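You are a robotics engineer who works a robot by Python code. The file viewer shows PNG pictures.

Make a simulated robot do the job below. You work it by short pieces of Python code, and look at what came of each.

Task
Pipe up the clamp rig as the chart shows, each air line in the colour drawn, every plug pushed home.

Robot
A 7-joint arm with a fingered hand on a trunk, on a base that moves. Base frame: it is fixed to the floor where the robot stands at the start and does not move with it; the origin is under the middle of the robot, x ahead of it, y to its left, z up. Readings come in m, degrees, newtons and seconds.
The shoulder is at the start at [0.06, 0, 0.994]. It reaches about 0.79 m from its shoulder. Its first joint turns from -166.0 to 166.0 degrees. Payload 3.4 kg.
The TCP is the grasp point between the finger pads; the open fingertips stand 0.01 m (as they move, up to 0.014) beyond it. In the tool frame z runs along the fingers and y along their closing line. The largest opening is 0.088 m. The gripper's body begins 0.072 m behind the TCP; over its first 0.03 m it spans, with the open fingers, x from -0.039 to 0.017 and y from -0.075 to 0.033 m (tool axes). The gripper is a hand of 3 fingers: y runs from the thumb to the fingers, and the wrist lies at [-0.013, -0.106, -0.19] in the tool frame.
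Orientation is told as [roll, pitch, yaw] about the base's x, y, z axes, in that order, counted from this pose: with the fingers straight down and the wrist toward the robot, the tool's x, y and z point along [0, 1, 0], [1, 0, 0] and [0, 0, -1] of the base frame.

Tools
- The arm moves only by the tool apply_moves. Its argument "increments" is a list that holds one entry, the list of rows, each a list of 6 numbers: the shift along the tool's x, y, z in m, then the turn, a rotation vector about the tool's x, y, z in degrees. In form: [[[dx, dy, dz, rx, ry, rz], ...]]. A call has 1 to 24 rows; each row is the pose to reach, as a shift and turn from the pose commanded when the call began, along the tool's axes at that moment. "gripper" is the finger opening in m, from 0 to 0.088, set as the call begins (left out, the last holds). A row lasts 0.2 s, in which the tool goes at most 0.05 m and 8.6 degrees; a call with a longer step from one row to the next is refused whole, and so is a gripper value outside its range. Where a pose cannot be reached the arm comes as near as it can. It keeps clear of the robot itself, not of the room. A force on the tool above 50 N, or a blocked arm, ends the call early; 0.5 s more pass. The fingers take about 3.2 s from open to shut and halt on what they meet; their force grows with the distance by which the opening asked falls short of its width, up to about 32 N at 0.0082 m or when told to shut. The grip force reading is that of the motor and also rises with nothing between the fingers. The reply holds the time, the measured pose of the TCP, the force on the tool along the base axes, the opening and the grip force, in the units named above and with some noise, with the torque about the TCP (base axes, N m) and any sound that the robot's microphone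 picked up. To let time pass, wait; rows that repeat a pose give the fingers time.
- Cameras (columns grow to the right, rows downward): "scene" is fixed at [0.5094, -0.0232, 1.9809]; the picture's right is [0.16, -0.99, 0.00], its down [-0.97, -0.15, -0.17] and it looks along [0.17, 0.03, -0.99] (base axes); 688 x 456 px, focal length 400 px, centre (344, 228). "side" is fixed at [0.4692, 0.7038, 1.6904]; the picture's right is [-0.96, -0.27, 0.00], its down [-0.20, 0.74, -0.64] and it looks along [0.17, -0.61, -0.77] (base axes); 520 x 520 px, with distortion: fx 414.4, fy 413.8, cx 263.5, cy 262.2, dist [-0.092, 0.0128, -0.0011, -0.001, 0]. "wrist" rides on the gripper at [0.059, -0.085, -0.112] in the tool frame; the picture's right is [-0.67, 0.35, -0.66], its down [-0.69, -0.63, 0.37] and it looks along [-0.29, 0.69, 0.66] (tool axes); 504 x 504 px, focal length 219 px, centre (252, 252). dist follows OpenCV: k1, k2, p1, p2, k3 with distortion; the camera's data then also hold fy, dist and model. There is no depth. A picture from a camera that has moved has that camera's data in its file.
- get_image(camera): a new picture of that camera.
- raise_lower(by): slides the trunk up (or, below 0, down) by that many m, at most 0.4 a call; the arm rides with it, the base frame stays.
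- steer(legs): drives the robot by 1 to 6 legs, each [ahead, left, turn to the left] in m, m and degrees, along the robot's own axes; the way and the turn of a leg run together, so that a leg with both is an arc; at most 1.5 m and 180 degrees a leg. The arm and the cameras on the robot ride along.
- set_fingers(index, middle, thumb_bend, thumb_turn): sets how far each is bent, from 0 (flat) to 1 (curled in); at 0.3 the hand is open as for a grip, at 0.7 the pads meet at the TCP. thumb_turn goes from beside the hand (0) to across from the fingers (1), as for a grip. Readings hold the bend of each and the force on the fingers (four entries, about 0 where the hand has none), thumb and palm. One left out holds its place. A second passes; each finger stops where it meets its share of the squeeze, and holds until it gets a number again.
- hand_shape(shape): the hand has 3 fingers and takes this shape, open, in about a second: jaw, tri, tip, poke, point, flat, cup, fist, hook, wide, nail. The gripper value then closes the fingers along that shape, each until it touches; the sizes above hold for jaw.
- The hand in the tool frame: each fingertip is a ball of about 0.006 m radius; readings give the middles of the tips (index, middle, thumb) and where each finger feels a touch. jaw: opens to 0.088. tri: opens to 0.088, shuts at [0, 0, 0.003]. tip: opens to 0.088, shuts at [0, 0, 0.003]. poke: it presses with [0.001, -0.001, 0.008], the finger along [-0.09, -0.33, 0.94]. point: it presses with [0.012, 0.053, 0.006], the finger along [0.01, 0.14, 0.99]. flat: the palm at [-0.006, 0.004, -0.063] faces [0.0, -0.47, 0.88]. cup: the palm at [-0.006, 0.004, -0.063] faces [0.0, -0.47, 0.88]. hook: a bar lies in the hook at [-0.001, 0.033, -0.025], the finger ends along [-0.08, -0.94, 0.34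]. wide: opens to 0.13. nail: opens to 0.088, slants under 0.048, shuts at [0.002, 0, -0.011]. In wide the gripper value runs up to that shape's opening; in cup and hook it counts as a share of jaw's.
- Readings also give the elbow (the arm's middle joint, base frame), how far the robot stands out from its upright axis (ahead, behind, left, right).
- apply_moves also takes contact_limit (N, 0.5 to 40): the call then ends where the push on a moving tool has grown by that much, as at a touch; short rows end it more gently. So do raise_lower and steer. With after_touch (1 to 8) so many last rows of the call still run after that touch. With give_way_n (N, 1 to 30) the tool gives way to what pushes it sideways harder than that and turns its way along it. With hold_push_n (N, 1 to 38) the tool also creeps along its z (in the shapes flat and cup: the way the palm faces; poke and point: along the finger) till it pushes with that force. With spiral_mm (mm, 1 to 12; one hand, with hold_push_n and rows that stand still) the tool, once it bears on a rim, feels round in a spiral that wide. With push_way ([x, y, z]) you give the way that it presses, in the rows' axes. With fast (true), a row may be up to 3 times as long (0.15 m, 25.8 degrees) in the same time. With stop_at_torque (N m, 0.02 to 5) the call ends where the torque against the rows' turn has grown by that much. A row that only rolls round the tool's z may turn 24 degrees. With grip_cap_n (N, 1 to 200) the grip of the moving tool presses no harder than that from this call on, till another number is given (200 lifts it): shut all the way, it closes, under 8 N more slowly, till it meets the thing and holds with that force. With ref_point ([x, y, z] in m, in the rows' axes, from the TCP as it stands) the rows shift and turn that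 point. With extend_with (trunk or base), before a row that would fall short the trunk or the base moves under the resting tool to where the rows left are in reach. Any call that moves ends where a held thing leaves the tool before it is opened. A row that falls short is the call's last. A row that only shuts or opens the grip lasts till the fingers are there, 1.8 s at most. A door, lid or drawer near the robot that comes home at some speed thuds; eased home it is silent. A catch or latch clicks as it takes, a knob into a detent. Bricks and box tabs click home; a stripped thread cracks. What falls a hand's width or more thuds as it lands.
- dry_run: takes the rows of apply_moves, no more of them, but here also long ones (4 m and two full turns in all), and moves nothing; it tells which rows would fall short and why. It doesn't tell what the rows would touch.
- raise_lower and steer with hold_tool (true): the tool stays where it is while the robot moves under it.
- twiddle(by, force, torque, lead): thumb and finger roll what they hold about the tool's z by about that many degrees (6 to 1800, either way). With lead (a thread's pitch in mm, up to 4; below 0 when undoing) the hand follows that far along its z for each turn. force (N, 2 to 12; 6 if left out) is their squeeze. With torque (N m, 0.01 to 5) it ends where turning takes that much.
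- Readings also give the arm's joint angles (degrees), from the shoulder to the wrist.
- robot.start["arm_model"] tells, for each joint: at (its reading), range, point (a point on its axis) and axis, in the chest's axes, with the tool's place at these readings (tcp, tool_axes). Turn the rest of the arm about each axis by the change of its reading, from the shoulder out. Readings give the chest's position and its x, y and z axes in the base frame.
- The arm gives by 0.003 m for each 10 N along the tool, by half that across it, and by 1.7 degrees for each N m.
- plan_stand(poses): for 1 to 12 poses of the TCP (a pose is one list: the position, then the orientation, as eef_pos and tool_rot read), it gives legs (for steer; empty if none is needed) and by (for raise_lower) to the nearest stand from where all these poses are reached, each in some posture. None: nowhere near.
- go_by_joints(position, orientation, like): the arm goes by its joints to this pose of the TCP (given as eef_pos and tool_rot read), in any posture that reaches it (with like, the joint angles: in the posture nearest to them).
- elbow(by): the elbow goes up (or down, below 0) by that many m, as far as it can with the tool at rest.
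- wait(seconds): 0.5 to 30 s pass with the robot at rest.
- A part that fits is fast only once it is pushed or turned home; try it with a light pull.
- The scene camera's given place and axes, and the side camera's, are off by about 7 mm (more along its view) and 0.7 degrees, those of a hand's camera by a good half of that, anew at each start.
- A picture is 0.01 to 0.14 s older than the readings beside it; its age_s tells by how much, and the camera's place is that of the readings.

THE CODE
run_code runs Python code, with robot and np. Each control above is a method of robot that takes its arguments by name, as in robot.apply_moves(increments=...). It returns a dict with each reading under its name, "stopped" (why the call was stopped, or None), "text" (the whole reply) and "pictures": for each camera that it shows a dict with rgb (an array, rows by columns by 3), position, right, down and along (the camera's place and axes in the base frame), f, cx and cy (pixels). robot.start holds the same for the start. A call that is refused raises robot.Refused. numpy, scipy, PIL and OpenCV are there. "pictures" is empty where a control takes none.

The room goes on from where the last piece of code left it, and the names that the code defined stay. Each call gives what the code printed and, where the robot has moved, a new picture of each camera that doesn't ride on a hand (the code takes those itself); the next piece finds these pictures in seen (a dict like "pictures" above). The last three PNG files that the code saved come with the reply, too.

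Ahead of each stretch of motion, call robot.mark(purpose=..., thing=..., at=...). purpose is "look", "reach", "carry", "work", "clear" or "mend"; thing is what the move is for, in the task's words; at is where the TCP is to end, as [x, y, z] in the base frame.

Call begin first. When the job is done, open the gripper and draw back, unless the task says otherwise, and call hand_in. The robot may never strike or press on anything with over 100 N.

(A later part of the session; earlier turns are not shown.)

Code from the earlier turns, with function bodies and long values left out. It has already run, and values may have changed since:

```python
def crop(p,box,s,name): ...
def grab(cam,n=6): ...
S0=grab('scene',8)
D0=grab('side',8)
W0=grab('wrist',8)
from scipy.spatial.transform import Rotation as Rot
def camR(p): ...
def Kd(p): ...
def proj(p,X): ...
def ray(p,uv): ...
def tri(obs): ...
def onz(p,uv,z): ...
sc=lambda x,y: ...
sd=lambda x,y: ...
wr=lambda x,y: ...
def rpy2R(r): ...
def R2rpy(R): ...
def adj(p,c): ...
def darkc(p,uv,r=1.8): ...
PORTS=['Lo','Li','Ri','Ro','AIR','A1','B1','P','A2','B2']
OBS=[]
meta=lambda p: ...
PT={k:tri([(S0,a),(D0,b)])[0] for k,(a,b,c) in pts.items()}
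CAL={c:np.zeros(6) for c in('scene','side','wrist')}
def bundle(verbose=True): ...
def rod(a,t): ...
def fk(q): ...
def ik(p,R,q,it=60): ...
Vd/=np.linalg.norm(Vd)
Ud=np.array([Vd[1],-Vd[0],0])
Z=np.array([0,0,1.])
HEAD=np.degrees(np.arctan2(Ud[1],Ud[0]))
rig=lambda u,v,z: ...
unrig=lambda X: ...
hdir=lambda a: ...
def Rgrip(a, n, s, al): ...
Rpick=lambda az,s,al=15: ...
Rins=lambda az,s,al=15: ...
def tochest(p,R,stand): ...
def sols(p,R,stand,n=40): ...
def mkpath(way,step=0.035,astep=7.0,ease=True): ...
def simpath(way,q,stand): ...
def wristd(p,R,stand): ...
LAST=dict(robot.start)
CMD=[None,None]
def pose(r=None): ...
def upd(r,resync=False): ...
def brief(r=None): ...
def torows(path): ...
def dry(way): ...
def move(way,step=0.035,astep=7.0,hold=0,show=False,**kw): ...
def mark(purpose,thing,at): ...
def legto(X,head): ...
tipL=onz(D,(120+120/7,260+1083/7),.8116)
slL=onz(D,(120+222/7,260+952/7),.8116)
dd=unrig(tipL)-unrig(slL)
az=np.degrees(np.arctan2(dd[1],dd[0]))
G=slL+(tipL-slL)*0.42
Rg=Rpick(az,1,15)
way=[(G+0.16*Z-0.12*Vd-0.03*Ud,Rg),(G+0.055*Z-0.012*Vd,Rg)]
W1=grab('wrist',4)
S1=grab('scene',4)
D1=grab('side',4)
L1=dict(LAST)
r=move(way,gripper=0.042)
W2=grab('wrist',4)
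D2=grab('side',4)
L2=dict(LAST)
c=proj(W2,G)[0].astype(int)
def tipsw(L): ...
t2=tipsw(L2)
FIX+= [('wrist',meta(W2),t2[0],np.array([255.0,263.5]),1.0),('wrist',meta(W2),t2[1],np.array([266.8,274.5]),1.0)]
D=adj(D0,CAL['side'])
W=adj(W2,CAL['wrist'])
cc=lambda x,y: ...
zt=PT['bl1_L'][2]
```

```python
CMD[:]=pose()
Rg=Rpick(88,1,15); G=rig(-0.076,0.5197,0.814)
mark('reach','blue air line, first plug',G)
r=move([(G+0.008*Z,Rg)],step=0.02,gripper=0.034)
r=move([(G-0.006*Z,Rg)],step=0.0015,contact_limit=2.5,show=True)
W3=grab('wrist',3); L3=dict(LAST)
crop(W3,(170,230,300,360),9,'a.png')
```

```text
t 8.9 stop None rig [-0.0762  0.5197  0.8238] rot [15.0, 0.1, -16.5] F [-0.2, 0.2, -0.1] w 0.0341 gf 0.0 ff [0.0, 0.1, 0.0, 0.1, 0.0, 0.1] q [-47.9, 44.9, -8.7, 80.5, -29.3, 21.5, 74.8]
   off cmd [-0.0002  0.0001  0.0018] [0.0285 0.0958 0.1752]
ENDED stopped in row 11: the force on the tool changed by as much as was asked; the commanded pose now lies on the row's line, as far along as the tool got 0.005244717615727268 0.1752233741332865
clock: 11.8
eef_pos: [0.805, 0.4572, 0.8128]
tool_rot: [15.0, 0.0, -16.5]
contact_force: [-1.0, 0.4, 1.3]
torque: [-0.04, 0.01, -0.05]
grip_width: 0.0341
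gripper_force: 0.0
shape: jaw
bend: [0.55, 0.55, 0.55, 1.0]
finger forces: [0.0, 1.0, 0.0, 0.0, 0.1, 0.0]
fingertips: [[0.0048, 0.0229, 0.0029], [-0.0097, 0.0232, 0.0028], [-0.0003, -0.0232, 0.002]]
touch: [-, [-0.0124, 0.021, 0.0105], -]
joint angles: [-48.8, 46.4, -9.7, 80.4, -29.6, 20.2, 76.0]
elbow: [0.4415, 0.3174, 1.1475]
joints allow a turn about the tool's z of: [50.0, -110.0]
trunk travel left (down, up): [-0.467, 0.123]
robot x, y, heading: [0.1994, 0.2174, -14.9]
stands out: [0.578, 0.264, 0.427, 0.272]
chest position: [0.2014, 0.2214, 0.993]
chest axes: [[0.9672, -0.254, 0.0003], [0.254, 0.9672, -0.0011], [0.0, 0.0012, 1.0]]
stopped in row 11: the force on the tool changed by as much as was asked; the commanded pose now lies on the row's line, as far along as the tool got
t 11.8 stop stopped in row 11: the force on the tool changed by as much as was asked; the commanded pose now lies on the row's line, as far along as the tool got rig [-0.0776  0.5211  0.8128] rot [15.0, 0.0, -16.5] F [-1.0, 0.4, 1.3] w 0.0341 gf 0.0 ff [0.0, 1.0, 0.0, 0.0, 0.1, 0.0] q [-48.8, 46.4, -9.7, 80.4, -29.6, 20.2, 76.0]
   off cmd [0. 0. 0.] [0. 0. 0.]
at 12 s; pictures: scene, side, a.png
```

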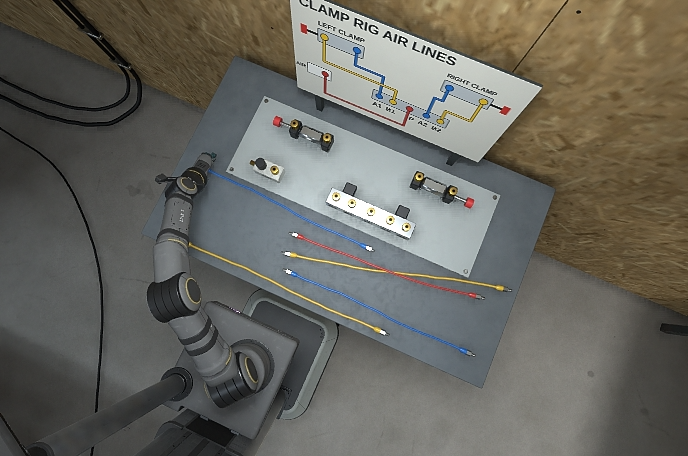

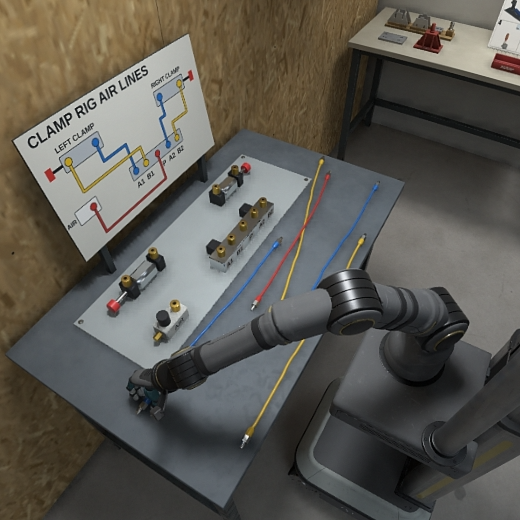

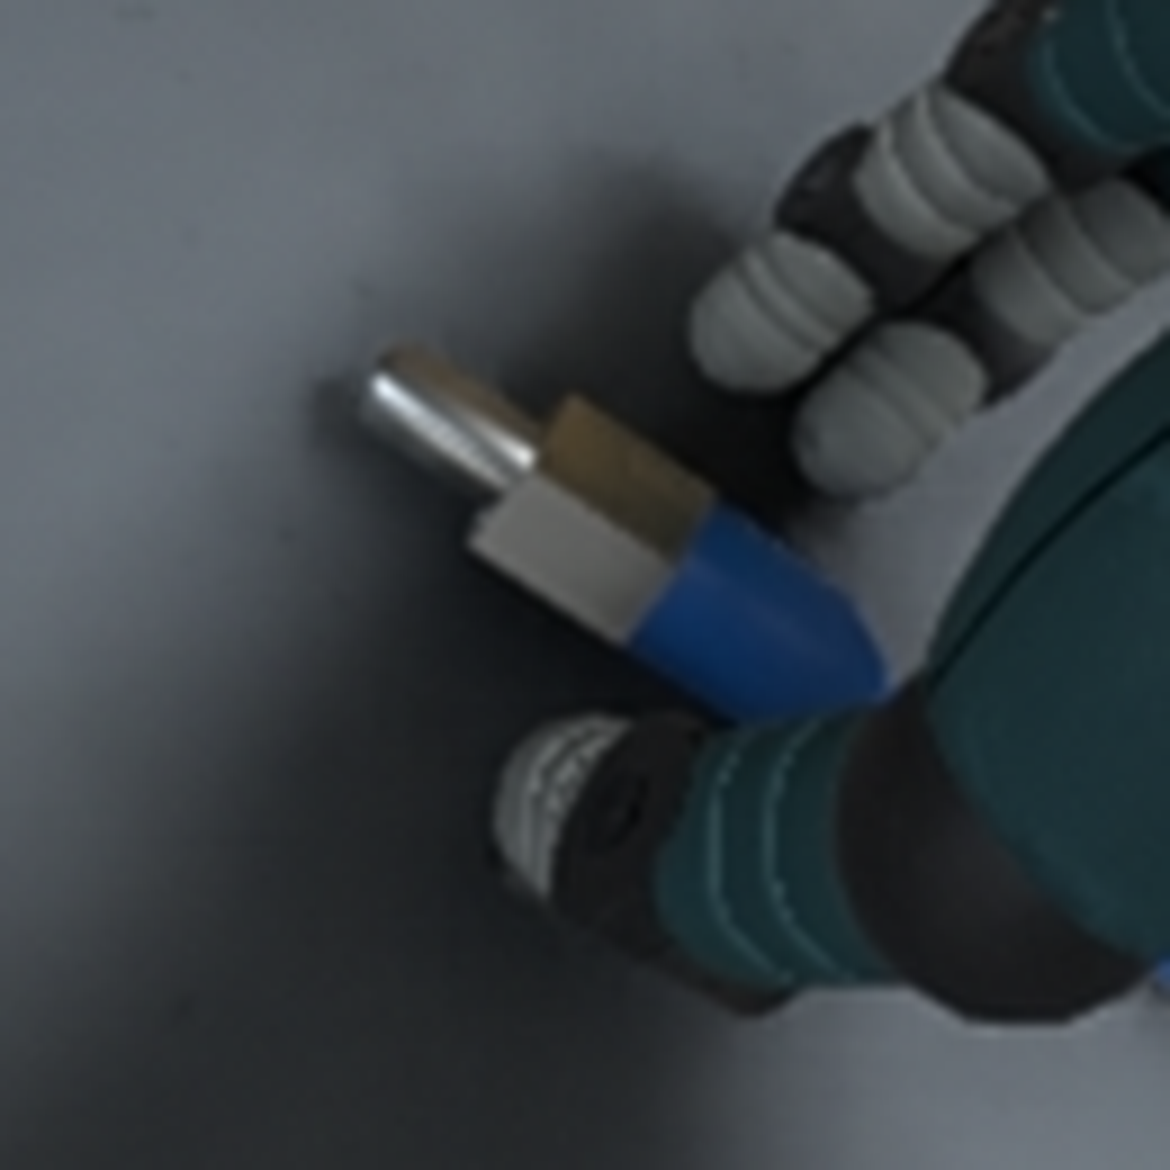

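```python
def grip(w,n=1,**kw):
    r=upd(robot.apply_moves(increments=[[[0]*6]*n],gripper=w,**kw)); brief(); print('  tips',r['fingertips'],'touch',r.get('touch')); return r
r=grip(0.0,2)
W4=grab('wrist',3); L4=dict(LAST)
crop(W4,(170,230,300,360),9,'a.png'); print(r['text'])
```

```text
t 14.0 stop None rig [-0.0776  0.5213  0.8132] rot [15.0, 0.1, -16.5] F [0.1, 0.5, 2.3] w 0.0121 gf 4.4 ff [2.4, 2.1, 0.1, 0.0, 4.4, 0.0] q [-48.7, 46.4, -9.6, 80.3, -29.5, 20.2, 75.9]
  tips [[0.0039, 0.0091, 0.0017], [-0.0092, 0.0108, 0.0033], [0.0001, -0.0132, 0.0025]] touch [[0.0034, 0.0053, 0.0055], [-0.0092, 0.0069, 0.0039], [-0.0001, -0.008, 0.004]]
clock: 14.0
eef_pos: [0.805, 0.4574, 0.8132]
tool_rot: [15.0, 0.1, -16.5]
contact_force: [0.1, 0.5, 2.3]
mean force: [-0.06, -0.16, 1.57]
torque: [0.02, -0.05, 0.01]
grip_width: 0.0121
gripper_force: 4.4
shape: jaw
bend: [0.68, 0.66, 0.65, 1.0]
finger forces: [2.4, 2.1, 0.1, 0.0, 4.4, 0.0]
fingertips: [[0.0039, 0.0091, 0.0017], [-0.0092, 0.0108, 0.0033], [0.0001, -0.0132, 0.0025]]
touch: [[0.0034, 0.0053, 0.0055], [-0.0092, 0.0069, 0.0039], [-0.0001, -0.008, 0.004]]
joint angles: [-48.7, 46.4, -9.6, 80.3, -29.5, 20.2, 75.9]
elbow: [0.4415, 0.3174, 1.1475]
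joints allow a turn about the tool's z of: [50.0, -110.0]
trunk travel left (down, up): [-0.467, 0.123]
robot x, y, heading: [0.1994, 0.2175, -14.9]
stands out: [0.569, 0.264, 0.427, 0.272]
chest position: [0.2013, 0.2214, 0.993]
chest axes: [[0.9672, -0.254, 0.0004], [0.254, 0.9672, -0.0011], [-0.0001, 0.0012, 1.0]]
at 14 s; pictures: scene, side, a.png
```

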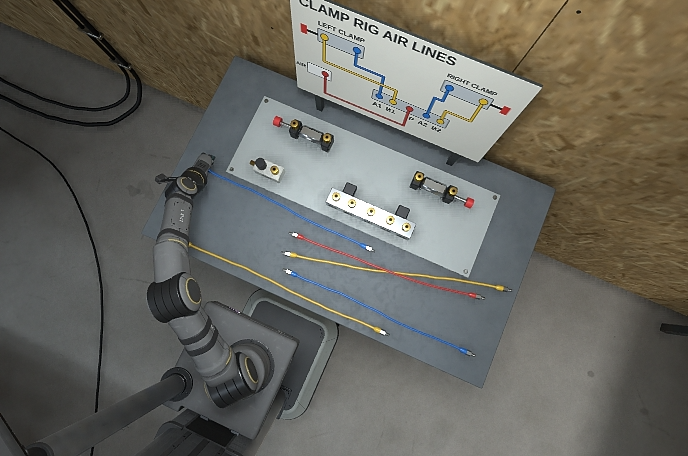

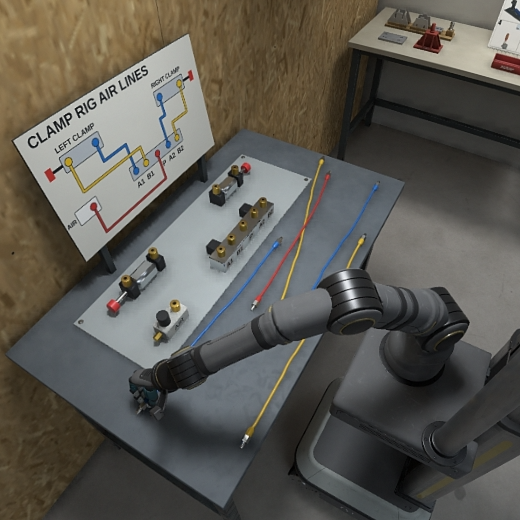

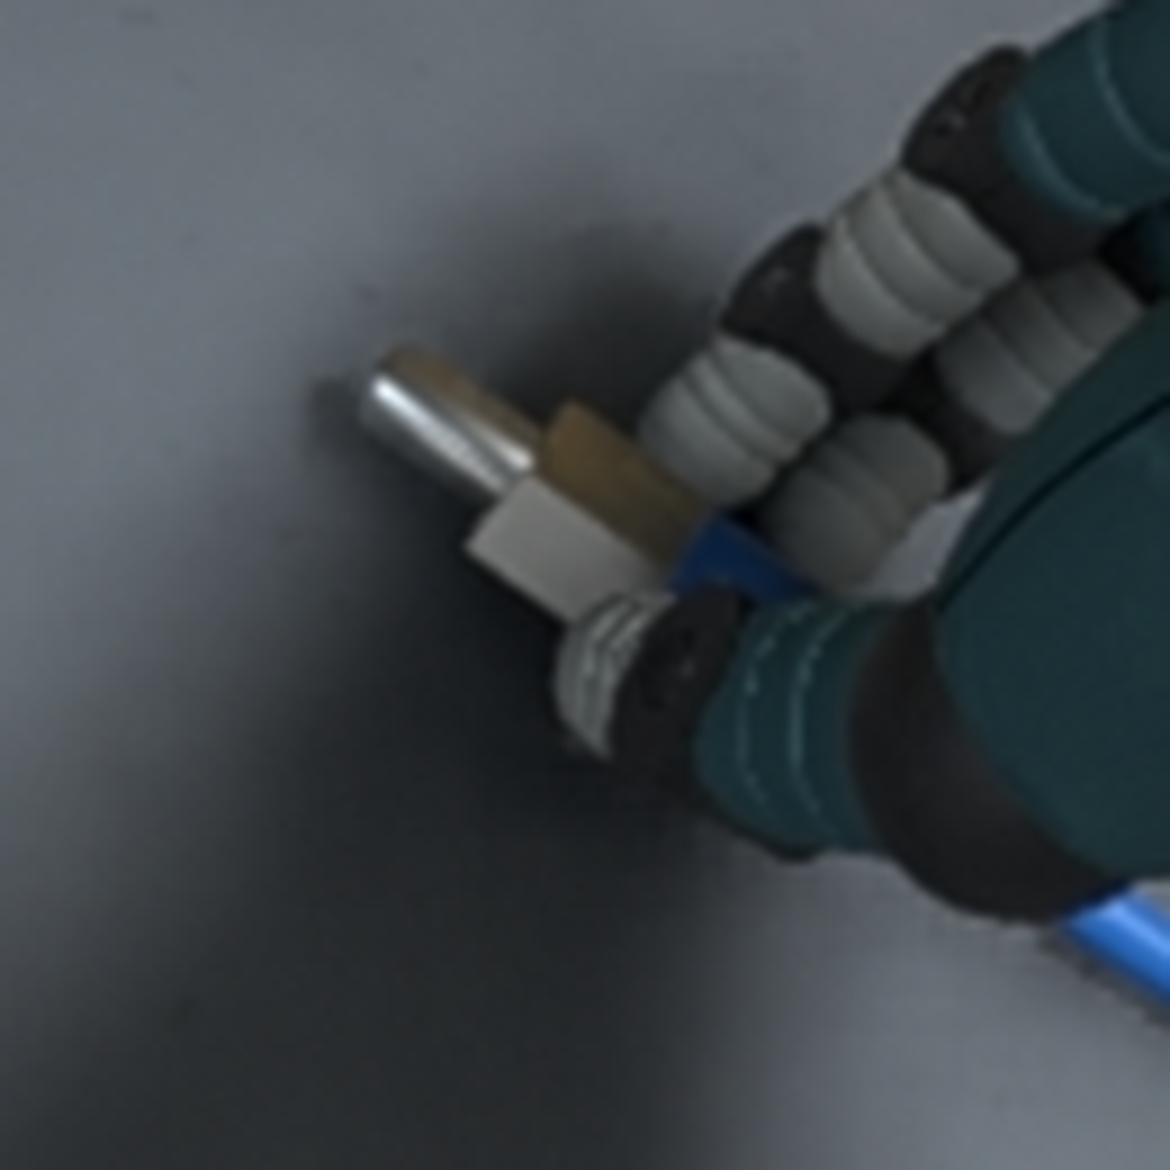

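```python
r=upd(robot.wait(seconds=0.5)); brief(); print(r['fingertips'],r.get('touch'),r['bend'])
W4=grab('wrist',3); L4=dict(LAST)
crop(W4,(170,230,300,360),9,'a.png')
```

```text
t 14.5 stop None rig [-0.0775  0.5213  0.8131] rot [15.0, 0.1, -16.5] F [0.0, 0.2, 2.3] w 0.0119 gf 5.2 ff [2.3, 2.1, 0.1, 0.1, 4.3, 0.1] q [-48.7, 46.4, -9.6, 80.3, -29.5, 20.2, 75.9]
[[0.0039, 0.0091, 0.0017], [-0.0092, 0.0108, 0.0033], [0.0001, -0.0132, 0.0025]] [[0.0038, 0.0052, 0.0052], [-0.0078, 0.0056, 0.0035], [-0.0003, -0.0076, 0.0041]] [0.68, 0.66, 0.64, 1.0]
at 14 s; pictures: scene, side, a.png
```

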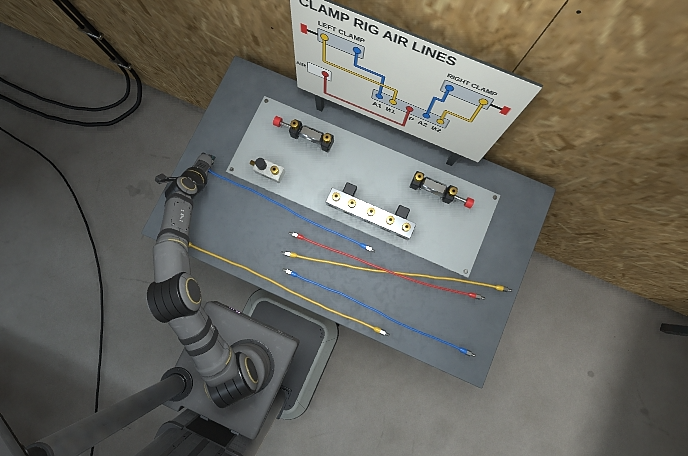

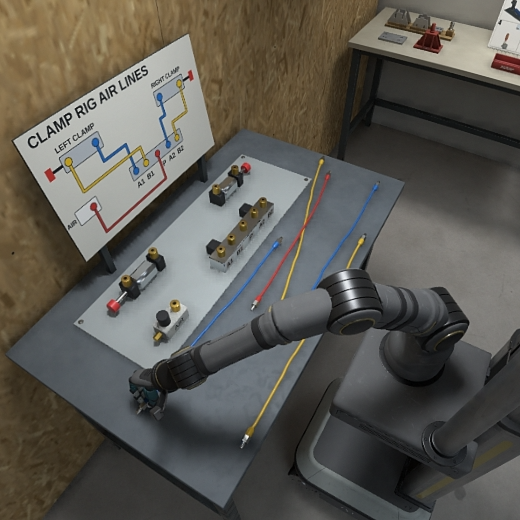

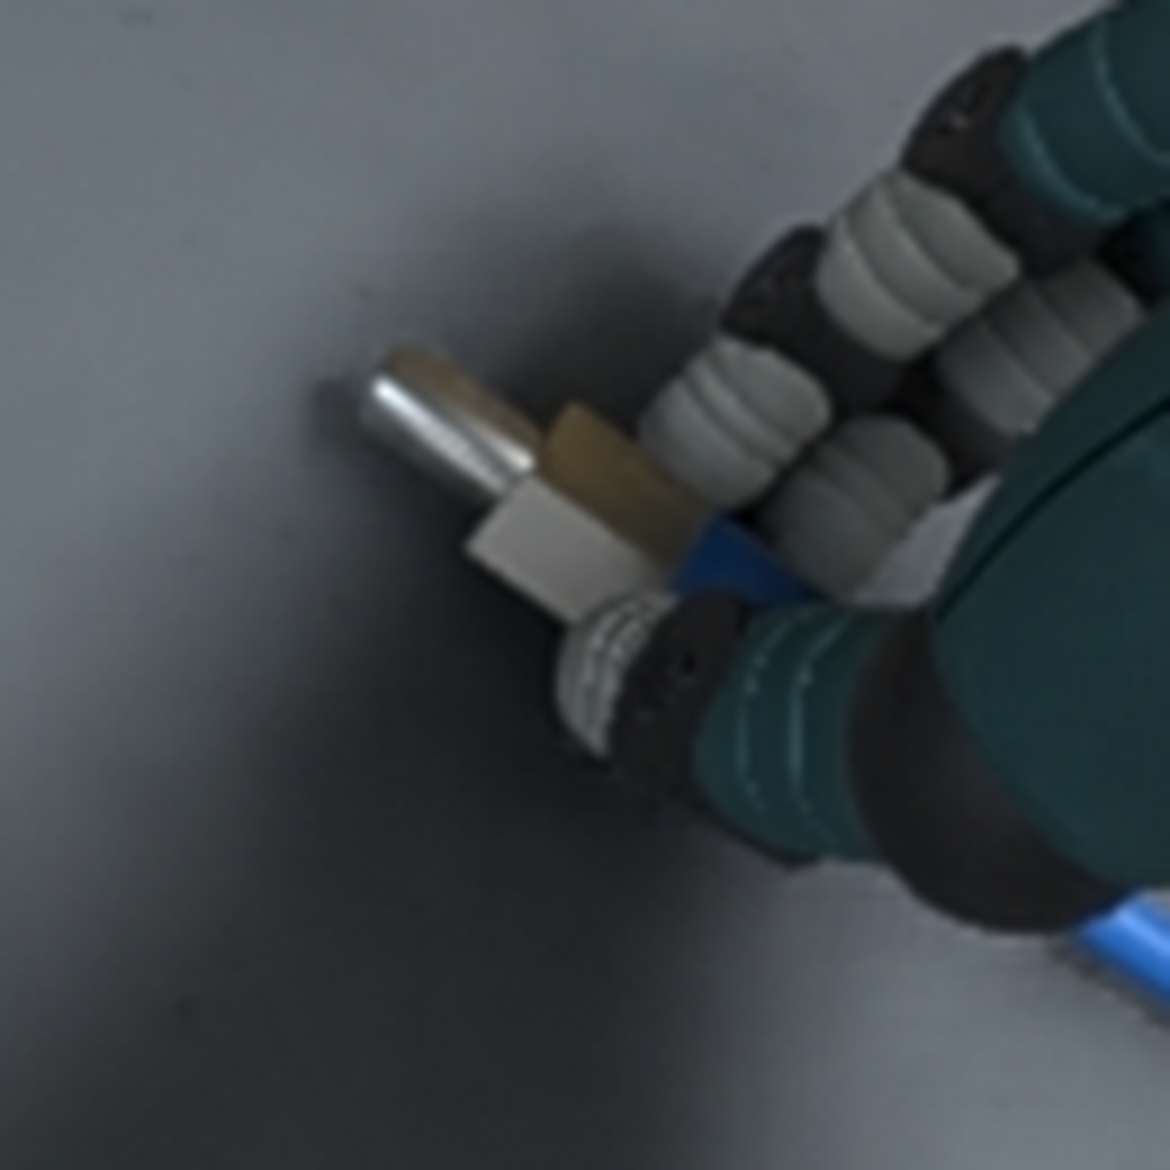

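```python
r=grip(0.0,2,grip_cap_n=20)
W4=grab('wrist',3); L4=dict(LAST)
crop(W4,(170,230,300,360),9,'a.png')
crop(S1,(305,295,405,405),11,'b.png')
```

```text
t 15.1 stop None rig [-0.0775  0.5212  0.8131] rot [15.0, 0.1, -16.5] F [0.8, 0.7, 2.5] w 0.0117 gf 4.7 ff [2.3, 2.5, 0.0, 0.1, 4.4, 0.0] q [-48.7, 46.4, -9.6, 80.3, -29.5, 20.2, 75.9]
  tips [[0.0039, 0.0091, 0.0017], [-0.0092, 0.0108, 0.0033], [0.0001, -0.0132, 0.0025]] touch [[0.0036, 0.0054, 0.005], [-0.0091, 0.0056, 0.0042], [0.0007, -0.008, 0.0042]]
at 15 s; pictures: scene, side, a.png, b.png
```

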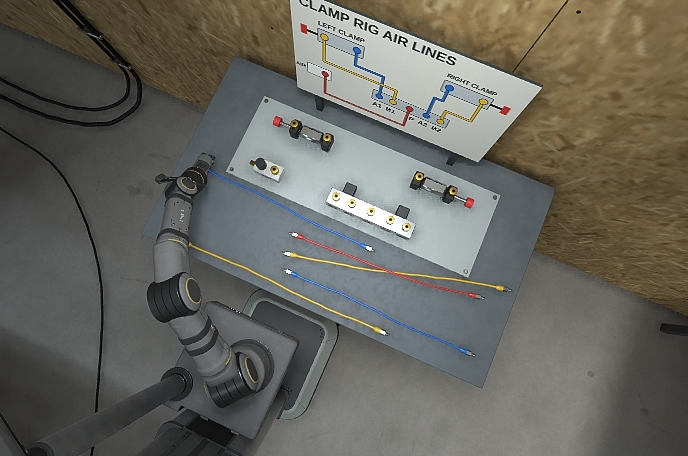

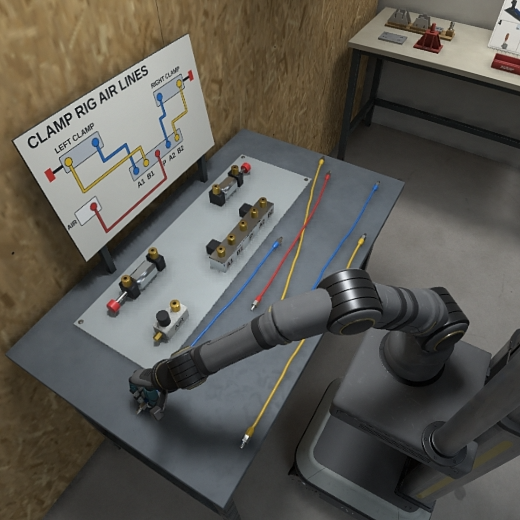

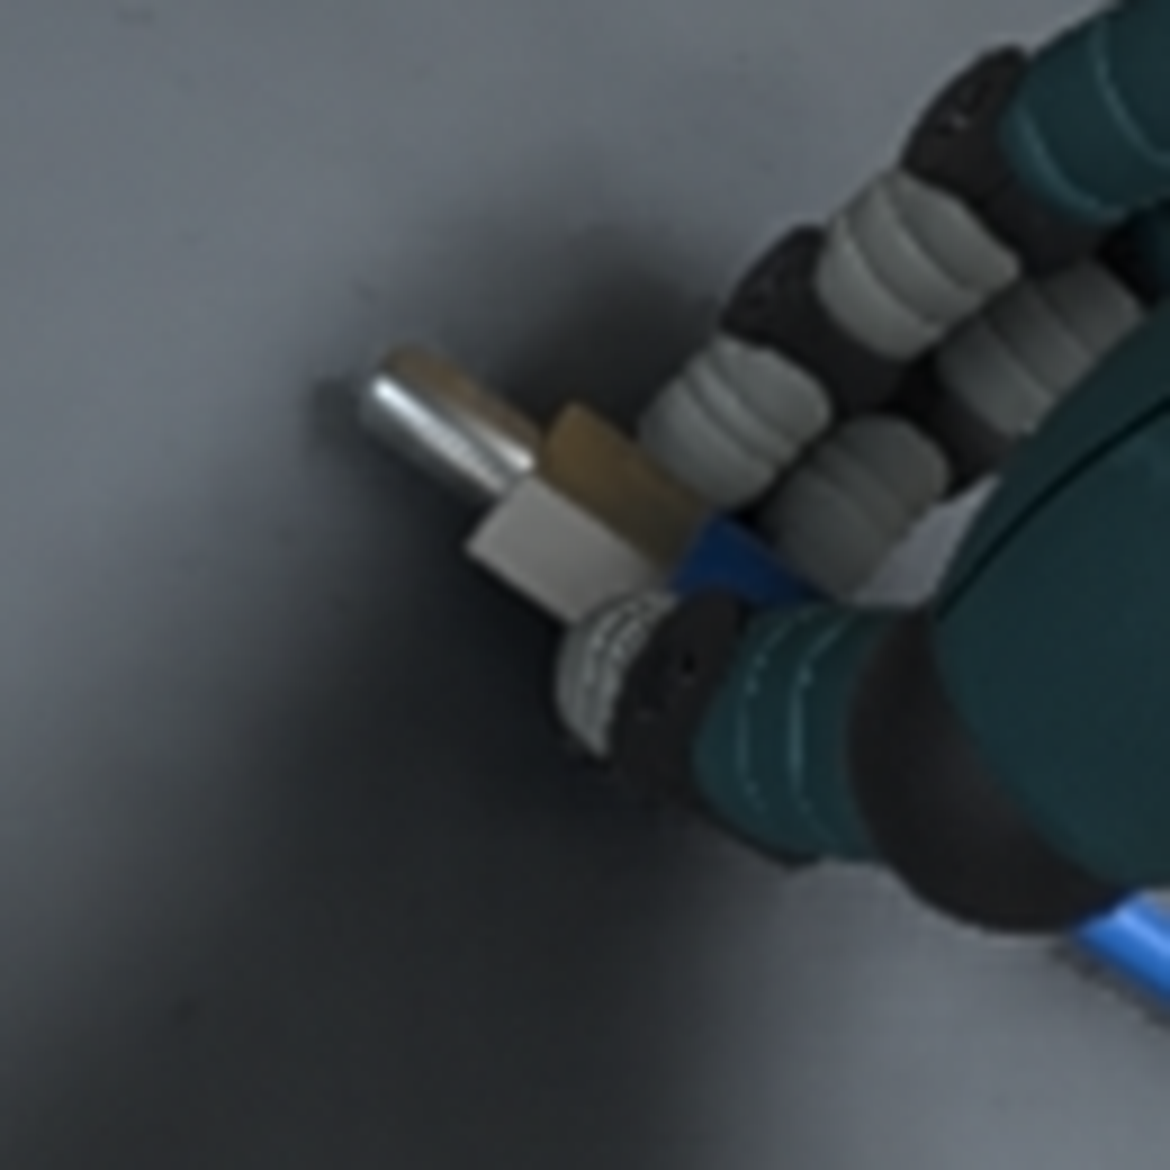

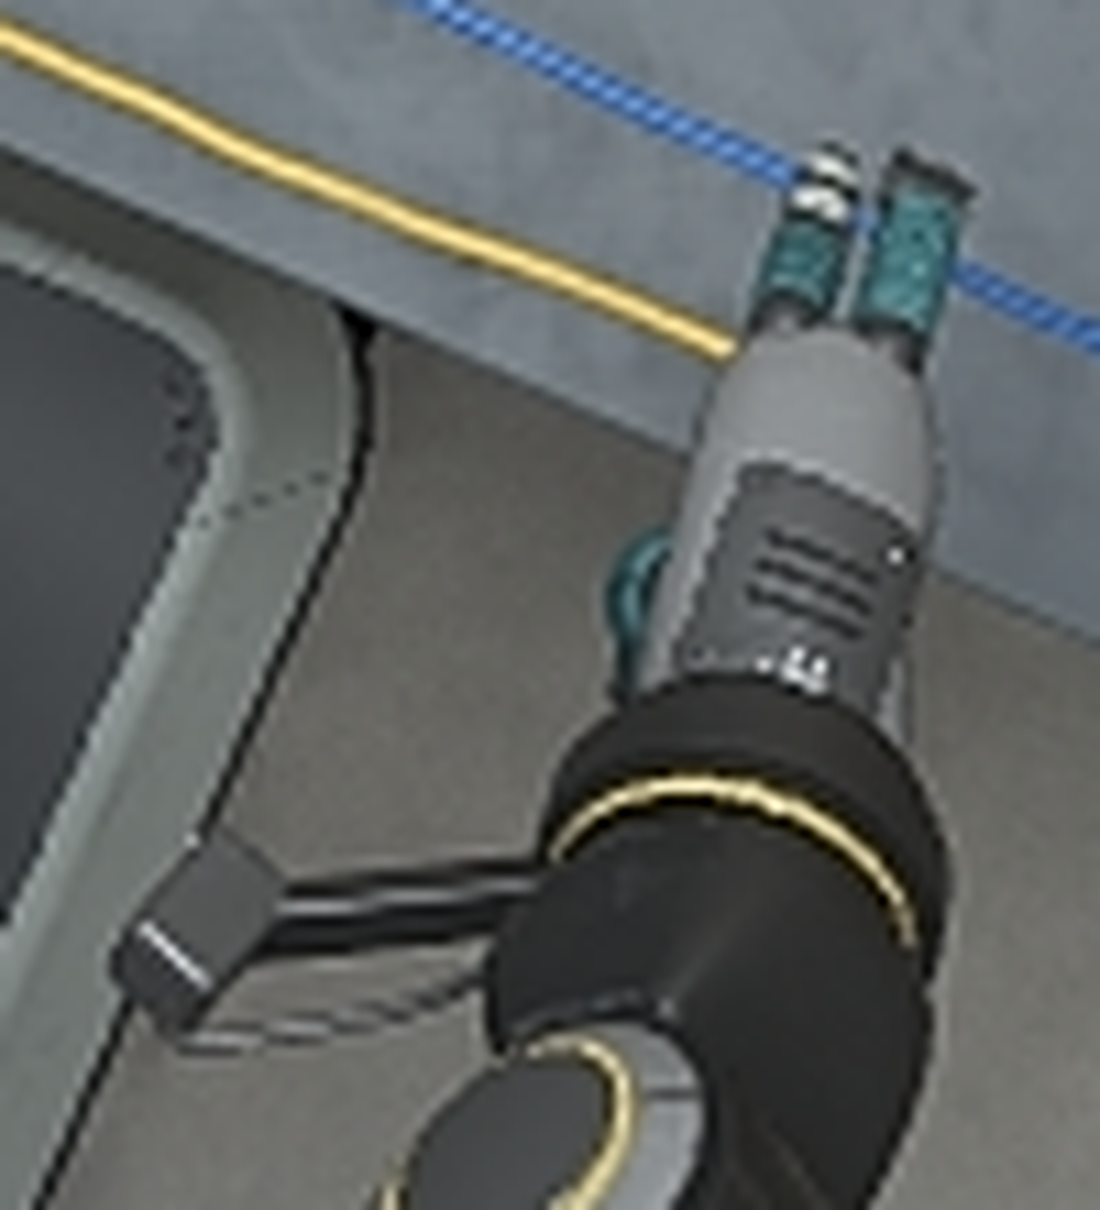

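```python
def Rpick2(az,s,al,roll):
    a=hdir(az); R=Rgrip(a,-Z,s,al); R2=rod(a,np.radians(roll))@R
    if R2[2,1]<0: R2=rod(a,-np.radians(roll))@R   # thumb side lower
    return R2
CMD[:]=pose()
Rg=Rpick2(88,1,5,3); G=rig(-0.0783,0.5197,0.8108)
mark('mend','blue air line, first plug',G)
r=move([(G+0.0012*Z,Rg)],step=0.002,astep=3.5,gripper=0.021,grip_cap_n=200)
r=upd(robot.apply_moves(increments=[[[0]*6]*3],hold_push_n=4),True); brief(); print(r['fingertips'],r.get('touch'))
r=grip(0.0,2,hold_push_n=4); CMD[:]=pose()
W4=grab('wrist',3); L4=dict(LAST)
crop(W4,(170,230,300,360),9,'a.png'); print(r['text'])
```

```text
t 16.6 stop None rig [-0.0788  0.5194  0.8109] rot [5.1, -2.9, -16.6] F [-0.8, -0.5, -0.3] w 0.0196 gf 0.1 ff [0.0, 0.1, 0.1, 0.1, 0.0, 0.0] q [-54.8, 49.7, -14.3, 75.2, -33.1, 29.7, 77.1]
   off cmd [-0.0005 -0.0002 -0.0011] [0.1243 0.0672 0.0804]
t 17.3 stop None rig [-0.0781  0.5196  0.8103] rot [5.1, -3.1, -16.6] F [0.0, 0.4, 3.6] w 0.0212 gf 0.0 ff [0.1, 0.0, 0.0, 0.0, 4.8, 0.0] q [-54.7, 49.9, -14.3, 75.0, -33.1, 29.6, 77.2]
[[0.0051, 0.016, 0.0023], [-0.0094, 0.0165, 0.0028], [-0.0001, -0.0169, 0.0019]] [None, None, [-0.0021, -0.0186, 0.009]]
t 19.0 stop None rig [-0.077   0.5208  0.819 ] rot [5.6, -3.6, -16.4] F [2.0, 0.7, 17.3] w 0.007 gf 11.0 ff [13.1, 7.7, 0.0, 0.1, 19.2, 0.0] q [-54.7, 49.4, -14.2, 74.5, -33.1, 30.0, 76.8]
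  tips [[0.0034, 0.0048, 0.0006], [-0.0089, 0.0081, 0.0034], [0.0001, -0.0039, 0.0]] touch [[0.0012, 0.0041, 0.0055], [-0.0114, 0.0058, 0.007], [-0.0037, -0.0033, 0.0057]]
clock: 19.0
eef_pos: [0.8055, 0.4567, 0.819]
tool_rot: [5.6, -3.6, -16.4]
contact_force: [2.0, 0.7, 17.3]
mean force: [-0.26, 0.51, 13.28]
torque: [-0.03, -0.03, 0.03]
grip_width: 0.007
gripper_force: 11.0
shape: jaw
bend: [0.71, 0.69, 0.67, 1.0]
finger forces: [13.1, 7.7, 0.0, 0.1, 19.2, 0.0]
fingertips: [[0.0034, 0.0048, 0.0006], [-0.0089, 0.0081, 0.0034], [0.0001, -0.0039, 0.0]]
touch: [[0.0012, 0.0041, 0.0055], [-0.0114, 0.0058, 0.007], [-0.0037, -0.0033, 0.0057]]
joint angles: [-54.7, 49.4, -14.2, 74.5, -33.1, 30.0, 76.8]
elbow: [0.4316, 0.3412, 1.1406]
joints allow a turn about the tool's z of: [40.0, -110.0]
trunk travel left (down, up): [-0.467, 0.123]
robot x, y, heading: [0.1994, 0.2175, -14.9]
stands out: [0.566, 0.264, 0.45, 0.272]
chest position: [0.201, 0.2221, 0.9938]
chest axes: [[0.9672, -0.254, 0.0015], [0.254, 0.9672, -0.0005], [-0.0013, 0.0008, 1.0]]
at 19 s; pictures: scene, side, a.png
```

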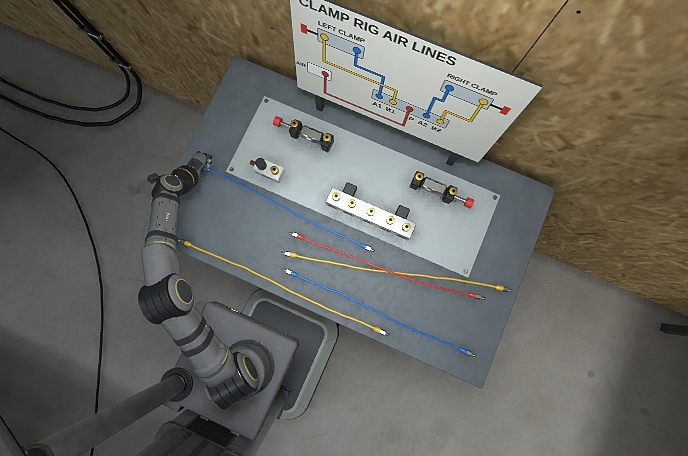

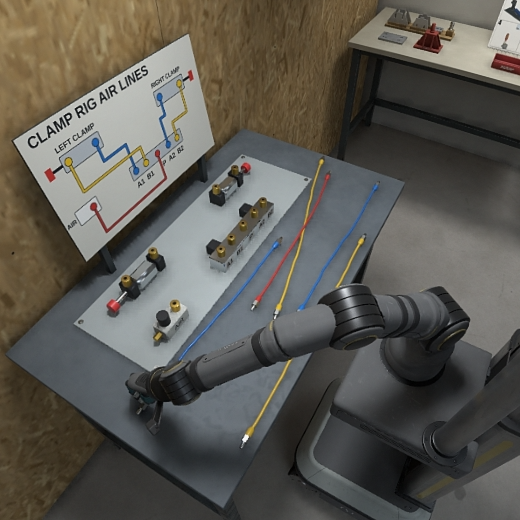

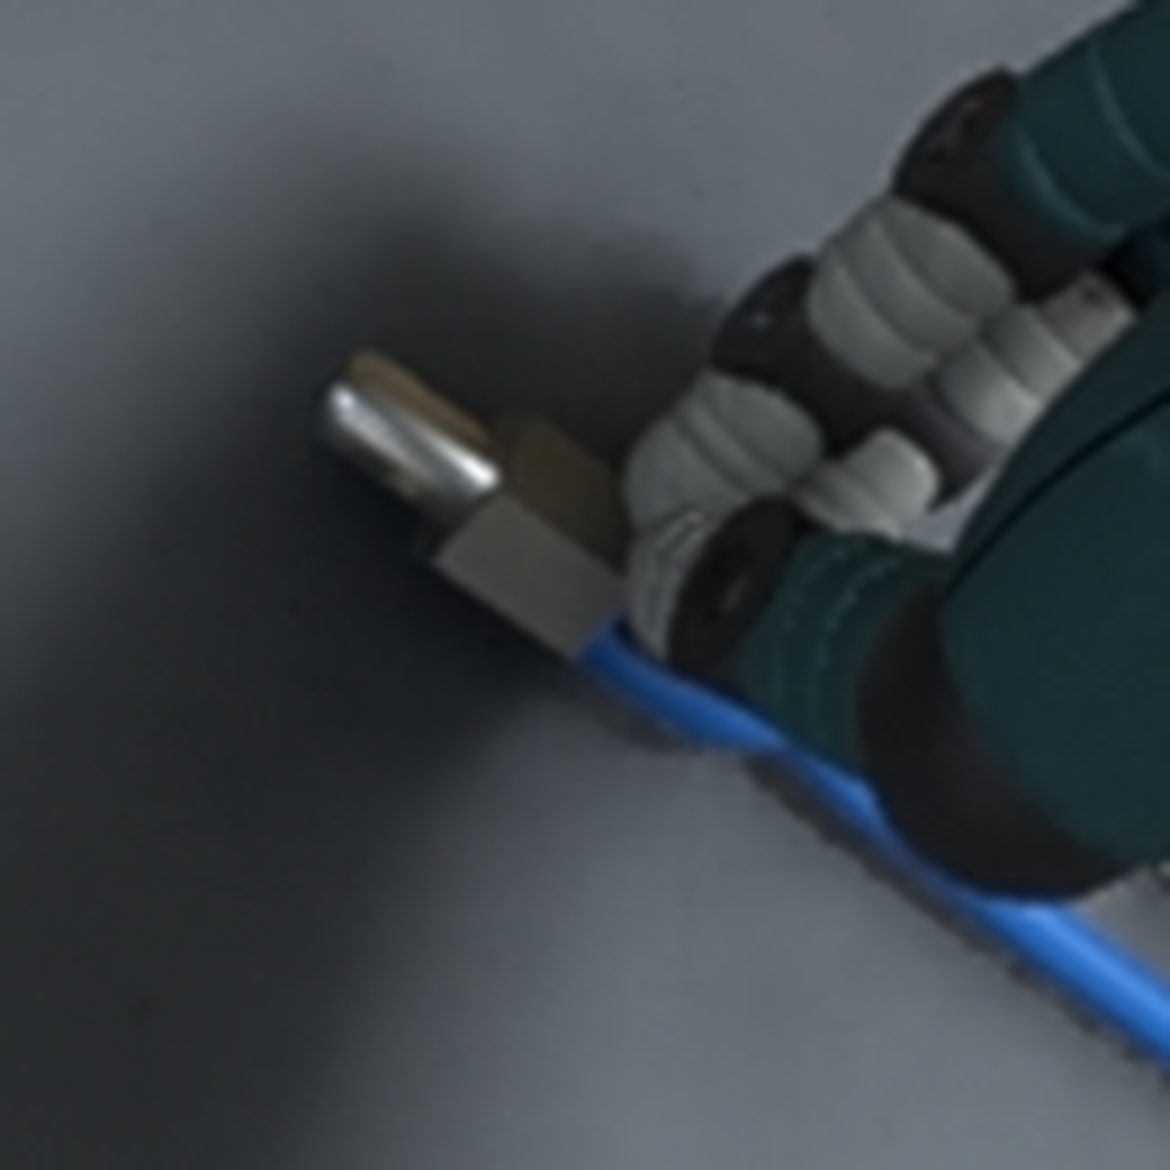

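```python
mark('mend','blue air line, first plug',rig(-0.078,0.519,0.825))
r=upd(robot.apply_moves(increments=[[[0,0,-0.004,0,0,0],[0,0,-0.009,0,0,0],[0,0,-0.012,0,0,0]]],gripper=0.03),True); brief()
r=upd(robot.hand_shape(shape='nail'),True); print(r['text'])
Rg=Rpick(88,1,0)
r=move([(rig(-0.078,0.515,0.822),Rg)],step=0.002,astep=1.5,gripper=0.028)
print(r['text'])
W5=grab('wrist',3); L5=dict(LAST); D5=grab('side',4)
crop(W5,(170,230,300,360),9,'a.png'); crop(D5,(110,360,190,440),14,'b.png')
```

```text
t 20.7 stop None rig [-0.078   0.5176  0.8212] rot [5.2, -2.8, -16.6] F [-0.3, 0.2, 0.1] w 0.0306 gf 0.1 ff [0.0, 0.0, 0.2, 0.0, 0.1, 0.0] q [-54.5, 48.4, -13.9, 75.4, -32.8, 30.5, 76.2]
clock: 21.6
eef_pos: [0.8038, 0.4539, 0.8207]
tool_rot: [5.2, -2.8, -16.6]
contact_force: [0.0, 0.2, -0.3]
torque: [-0.01, -0.01, -0.01]
grip_width: 0.0764
gripper_force: 0.1
shape: nail
bend: [0.32, 0.9, 0.33, 0.98]
finger forces: [0.0, 0.0, 0.0, 0.0, 0.0, 0.0]
fingertips: [[0.0002, 0.0483, 0.0018], [-0.0066, -0.0032, -0.0365], [0.0002, -0.0493, 0.0015]]
joint angles: [-54.5, 48.5, -13.9, 75.4, -32.8, 30.5, 76.2]
elbow: [0.431, 0.3381, 1.1403]
trunk travel left (down, up): [-0.467, 0.123]
robot x, y, heading: [0.1994, 0.2175, -14.9]
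stands out: [0.58, 0.264, 0.448, 0.272]
chest position: [0.2006, 0.2216, 0.9941]
chest axes: [[0.9672, -0.254, 0.0002], [0.254, 0.9672, -0.0013], [0.0001, 0.0013, 1.0]]
t 23.4 stop None rig [-0.0782  0.5156  0.8223] rot [0.0, -0.2, -16.9] F [-0.3, 0.4, -0.4] w 0.0269 gf 0.0 ff [0.0, 0.0, 0.0, 0.0, 0.0, 0.1] q [-52.2, 51.1, -10.7, 68.5, -30.8, 39.5, 69.8]
   off cmd [-0.      0.0006  0.0003] [-0.0578 -0.1915 -0.2248]
clock: 23.4
eef_pos: [0.803, 0.452, 0.8223]
tool_rot: [0.0, -0.2, -16.9]
contact_force: [-0.3, 0.4, -0.4]
torque: [-0.02, -0.02, -0.02]
grip_width: 0.0269
gripper_force: 0.0
shape: nail
bend: [0.71, 0.93, 0.49, 1.0]
finger forces: [0.0, 0.0, 0.0, 0.0, 0.0, 0.1]
fingertips: [[0.0022, 0.0166, -0.0105], [-0.0061, -0.003, -0.04], [0.0018, -0.0191, -0.012]]
joint angles: [-52.2, 51.1, -10.7, 68.5, -30.8, 39.5, 69.8]
elbow: [0.4405, 0.3378, 1.1289]
joints allow a turn about the tool's z of: [30.0, -100.0]
trunk travel left (down, up): [-0.467, 0.123]
robot x, y, heading: [0.1994, 0.2174, -14.9]
stands out: [0.576, 0.264, 0.457, 0.272]
chest position: [0.2006, 0.2216, 0.9941]
chest axes: [[0.9672, -0.254, 0.0002], [0.254, 0.9672, -0.0013], [0.0001, 0.0013, 1.0]]
at 23 s; pictures: scene, side, a.png, b.png
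```

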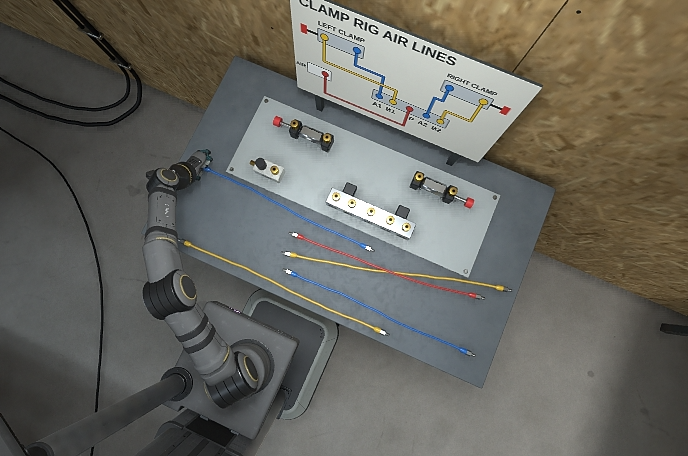

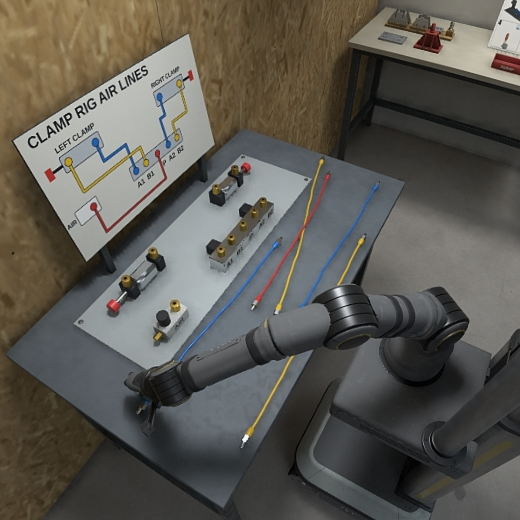

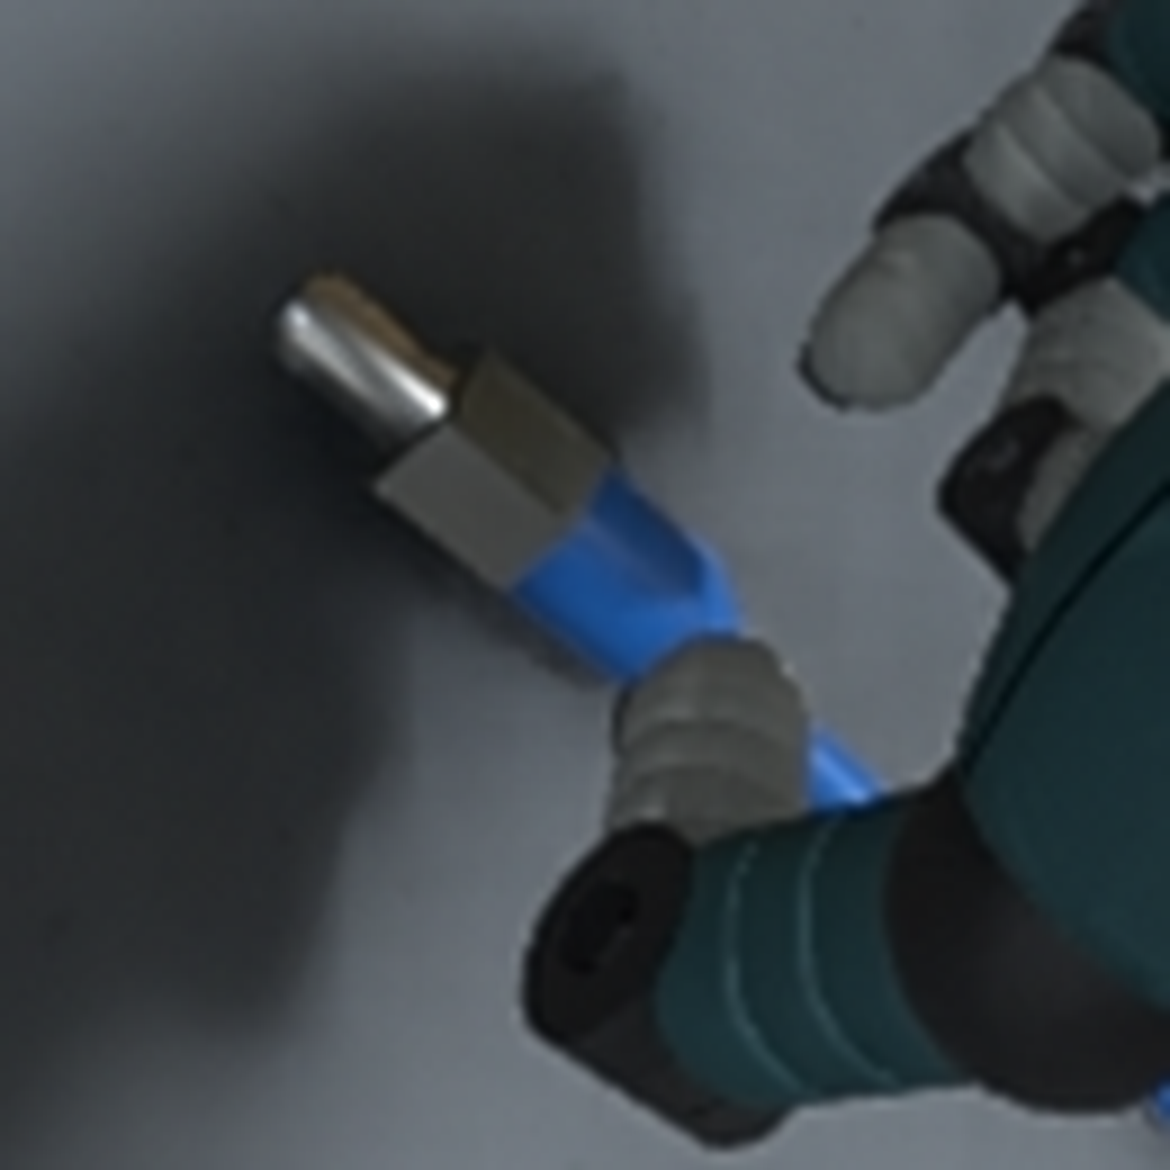

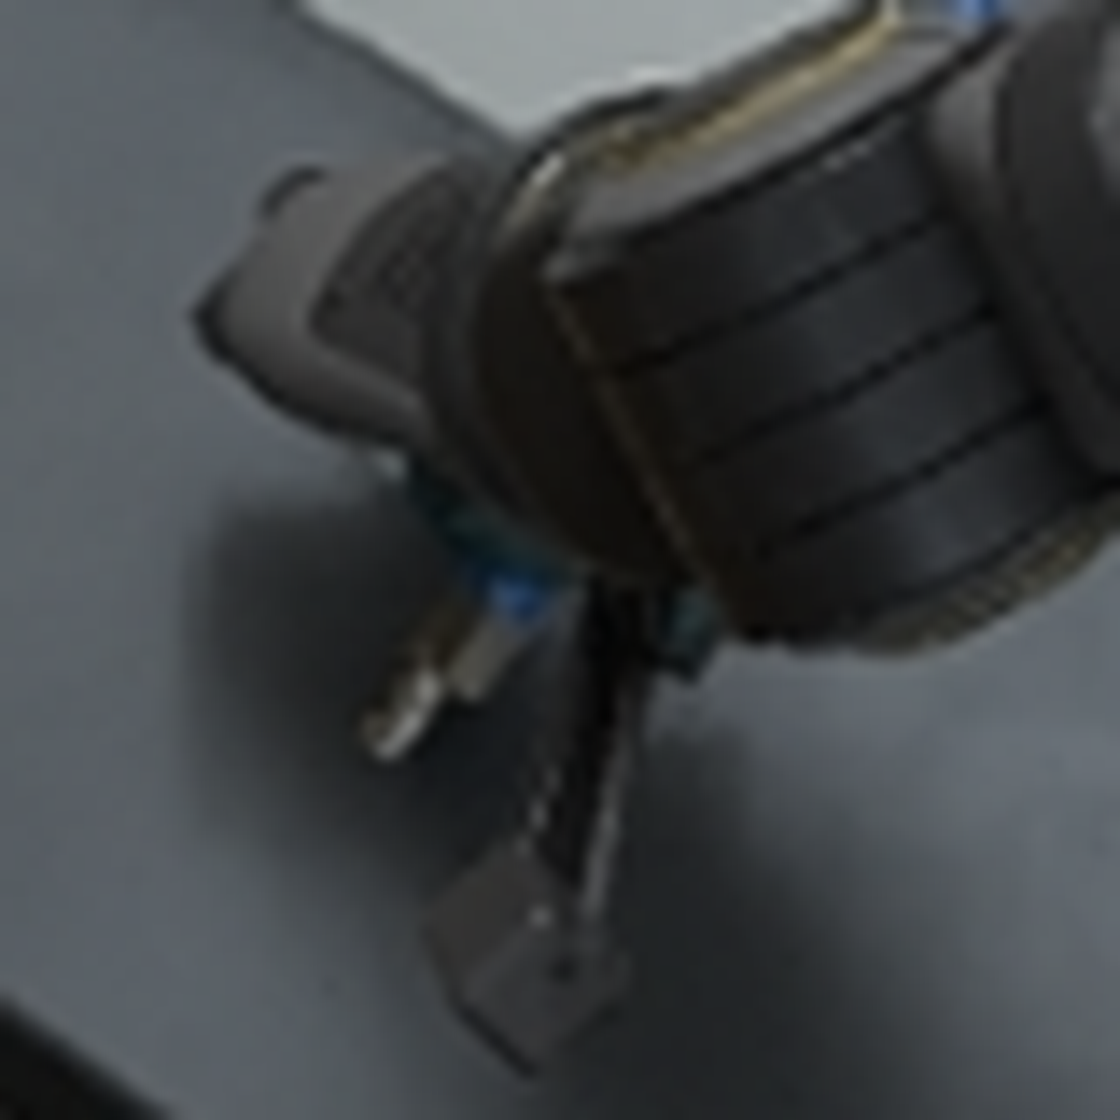

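```python
W=adj(W5,CAL['wrist']); c9=lambda x,y:(170+x/9,230+y/9)
for n,uv,z in[('tip',c9(290,298),.807),('near front',c9(372,487),.807),('near rear',c9(500,593),.807),('top near front',c9(447,421),.814),('top near rear',c9(566,528),.814),('top far front',c9(488,346),.814),('top far rear',c9(614,457),.814)]:
    print(n,unrig(onz(W,uv,z)))
G=rig(-0.074,0.5150,0.804)
mark('reach','blue air line, first plug',G)
r=move([(G+0.012*Z,Rg),(G+0.005*Z,Rg)],step=0.006)
r=upd(robot.apply_moves(increments=[[[0]*6]*4],hold_push_n=3),True); brief(); print(r['fingertips'],r.get('touch'))
W5=grab('wrist',3); crop(W5,(170,230,300,360),9,'a.png')
```

```text
tip [-0.0751  0.5492  0.807 ]
near front [-0.0833  0.5354  0.807 ]
near rear [-0.0832  0.5216  0.807 ]
top near front [-0.079   0.5353  0.814 ]
top near rear [-0.0793  0.5223  0.814 ]
top far front [-0.0711  0.5355  0.814 ]
top far rear [-0.071   0.5213  0.814 ]
t 24.7 stop None rig [-0.0738  0.5142  0.8095] rot [0.0, -0.2, -17.0] F [-0.1, -0.3, -0.1] w 0.0277 gf 0.0 ff [0.0, 0.1, 0.1, 0.0, 0.0, 0.0] q [-51.9, 53.3, -10.9, 67.0, -30.7, 38.7, 70.1]
   off cmd [-0.     -0.0008  0.0005] [-0.0579 -0.1914 -0.3248]
t 26.0 stop None rig [-0.0744  0.5155  0.8031] rot [0.0, -0.2, -16.9] F [0.4, -0.3, 0.7] w 0.0277 gf 0.1 ff [0.1, 0.0, 0.1, 0.0, 0.0, 0.1] q [-52.1, 54.0, -11.1, 67.1, -30.9, 38.1, 70.7]
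[[0.0008, 0.0198, -0.0101], [-0.0076, -0.0026, -0.0393], [0.0012, -0.0217, -0.0107]] None
at 26 s; pictures: scene, side, a.png
```

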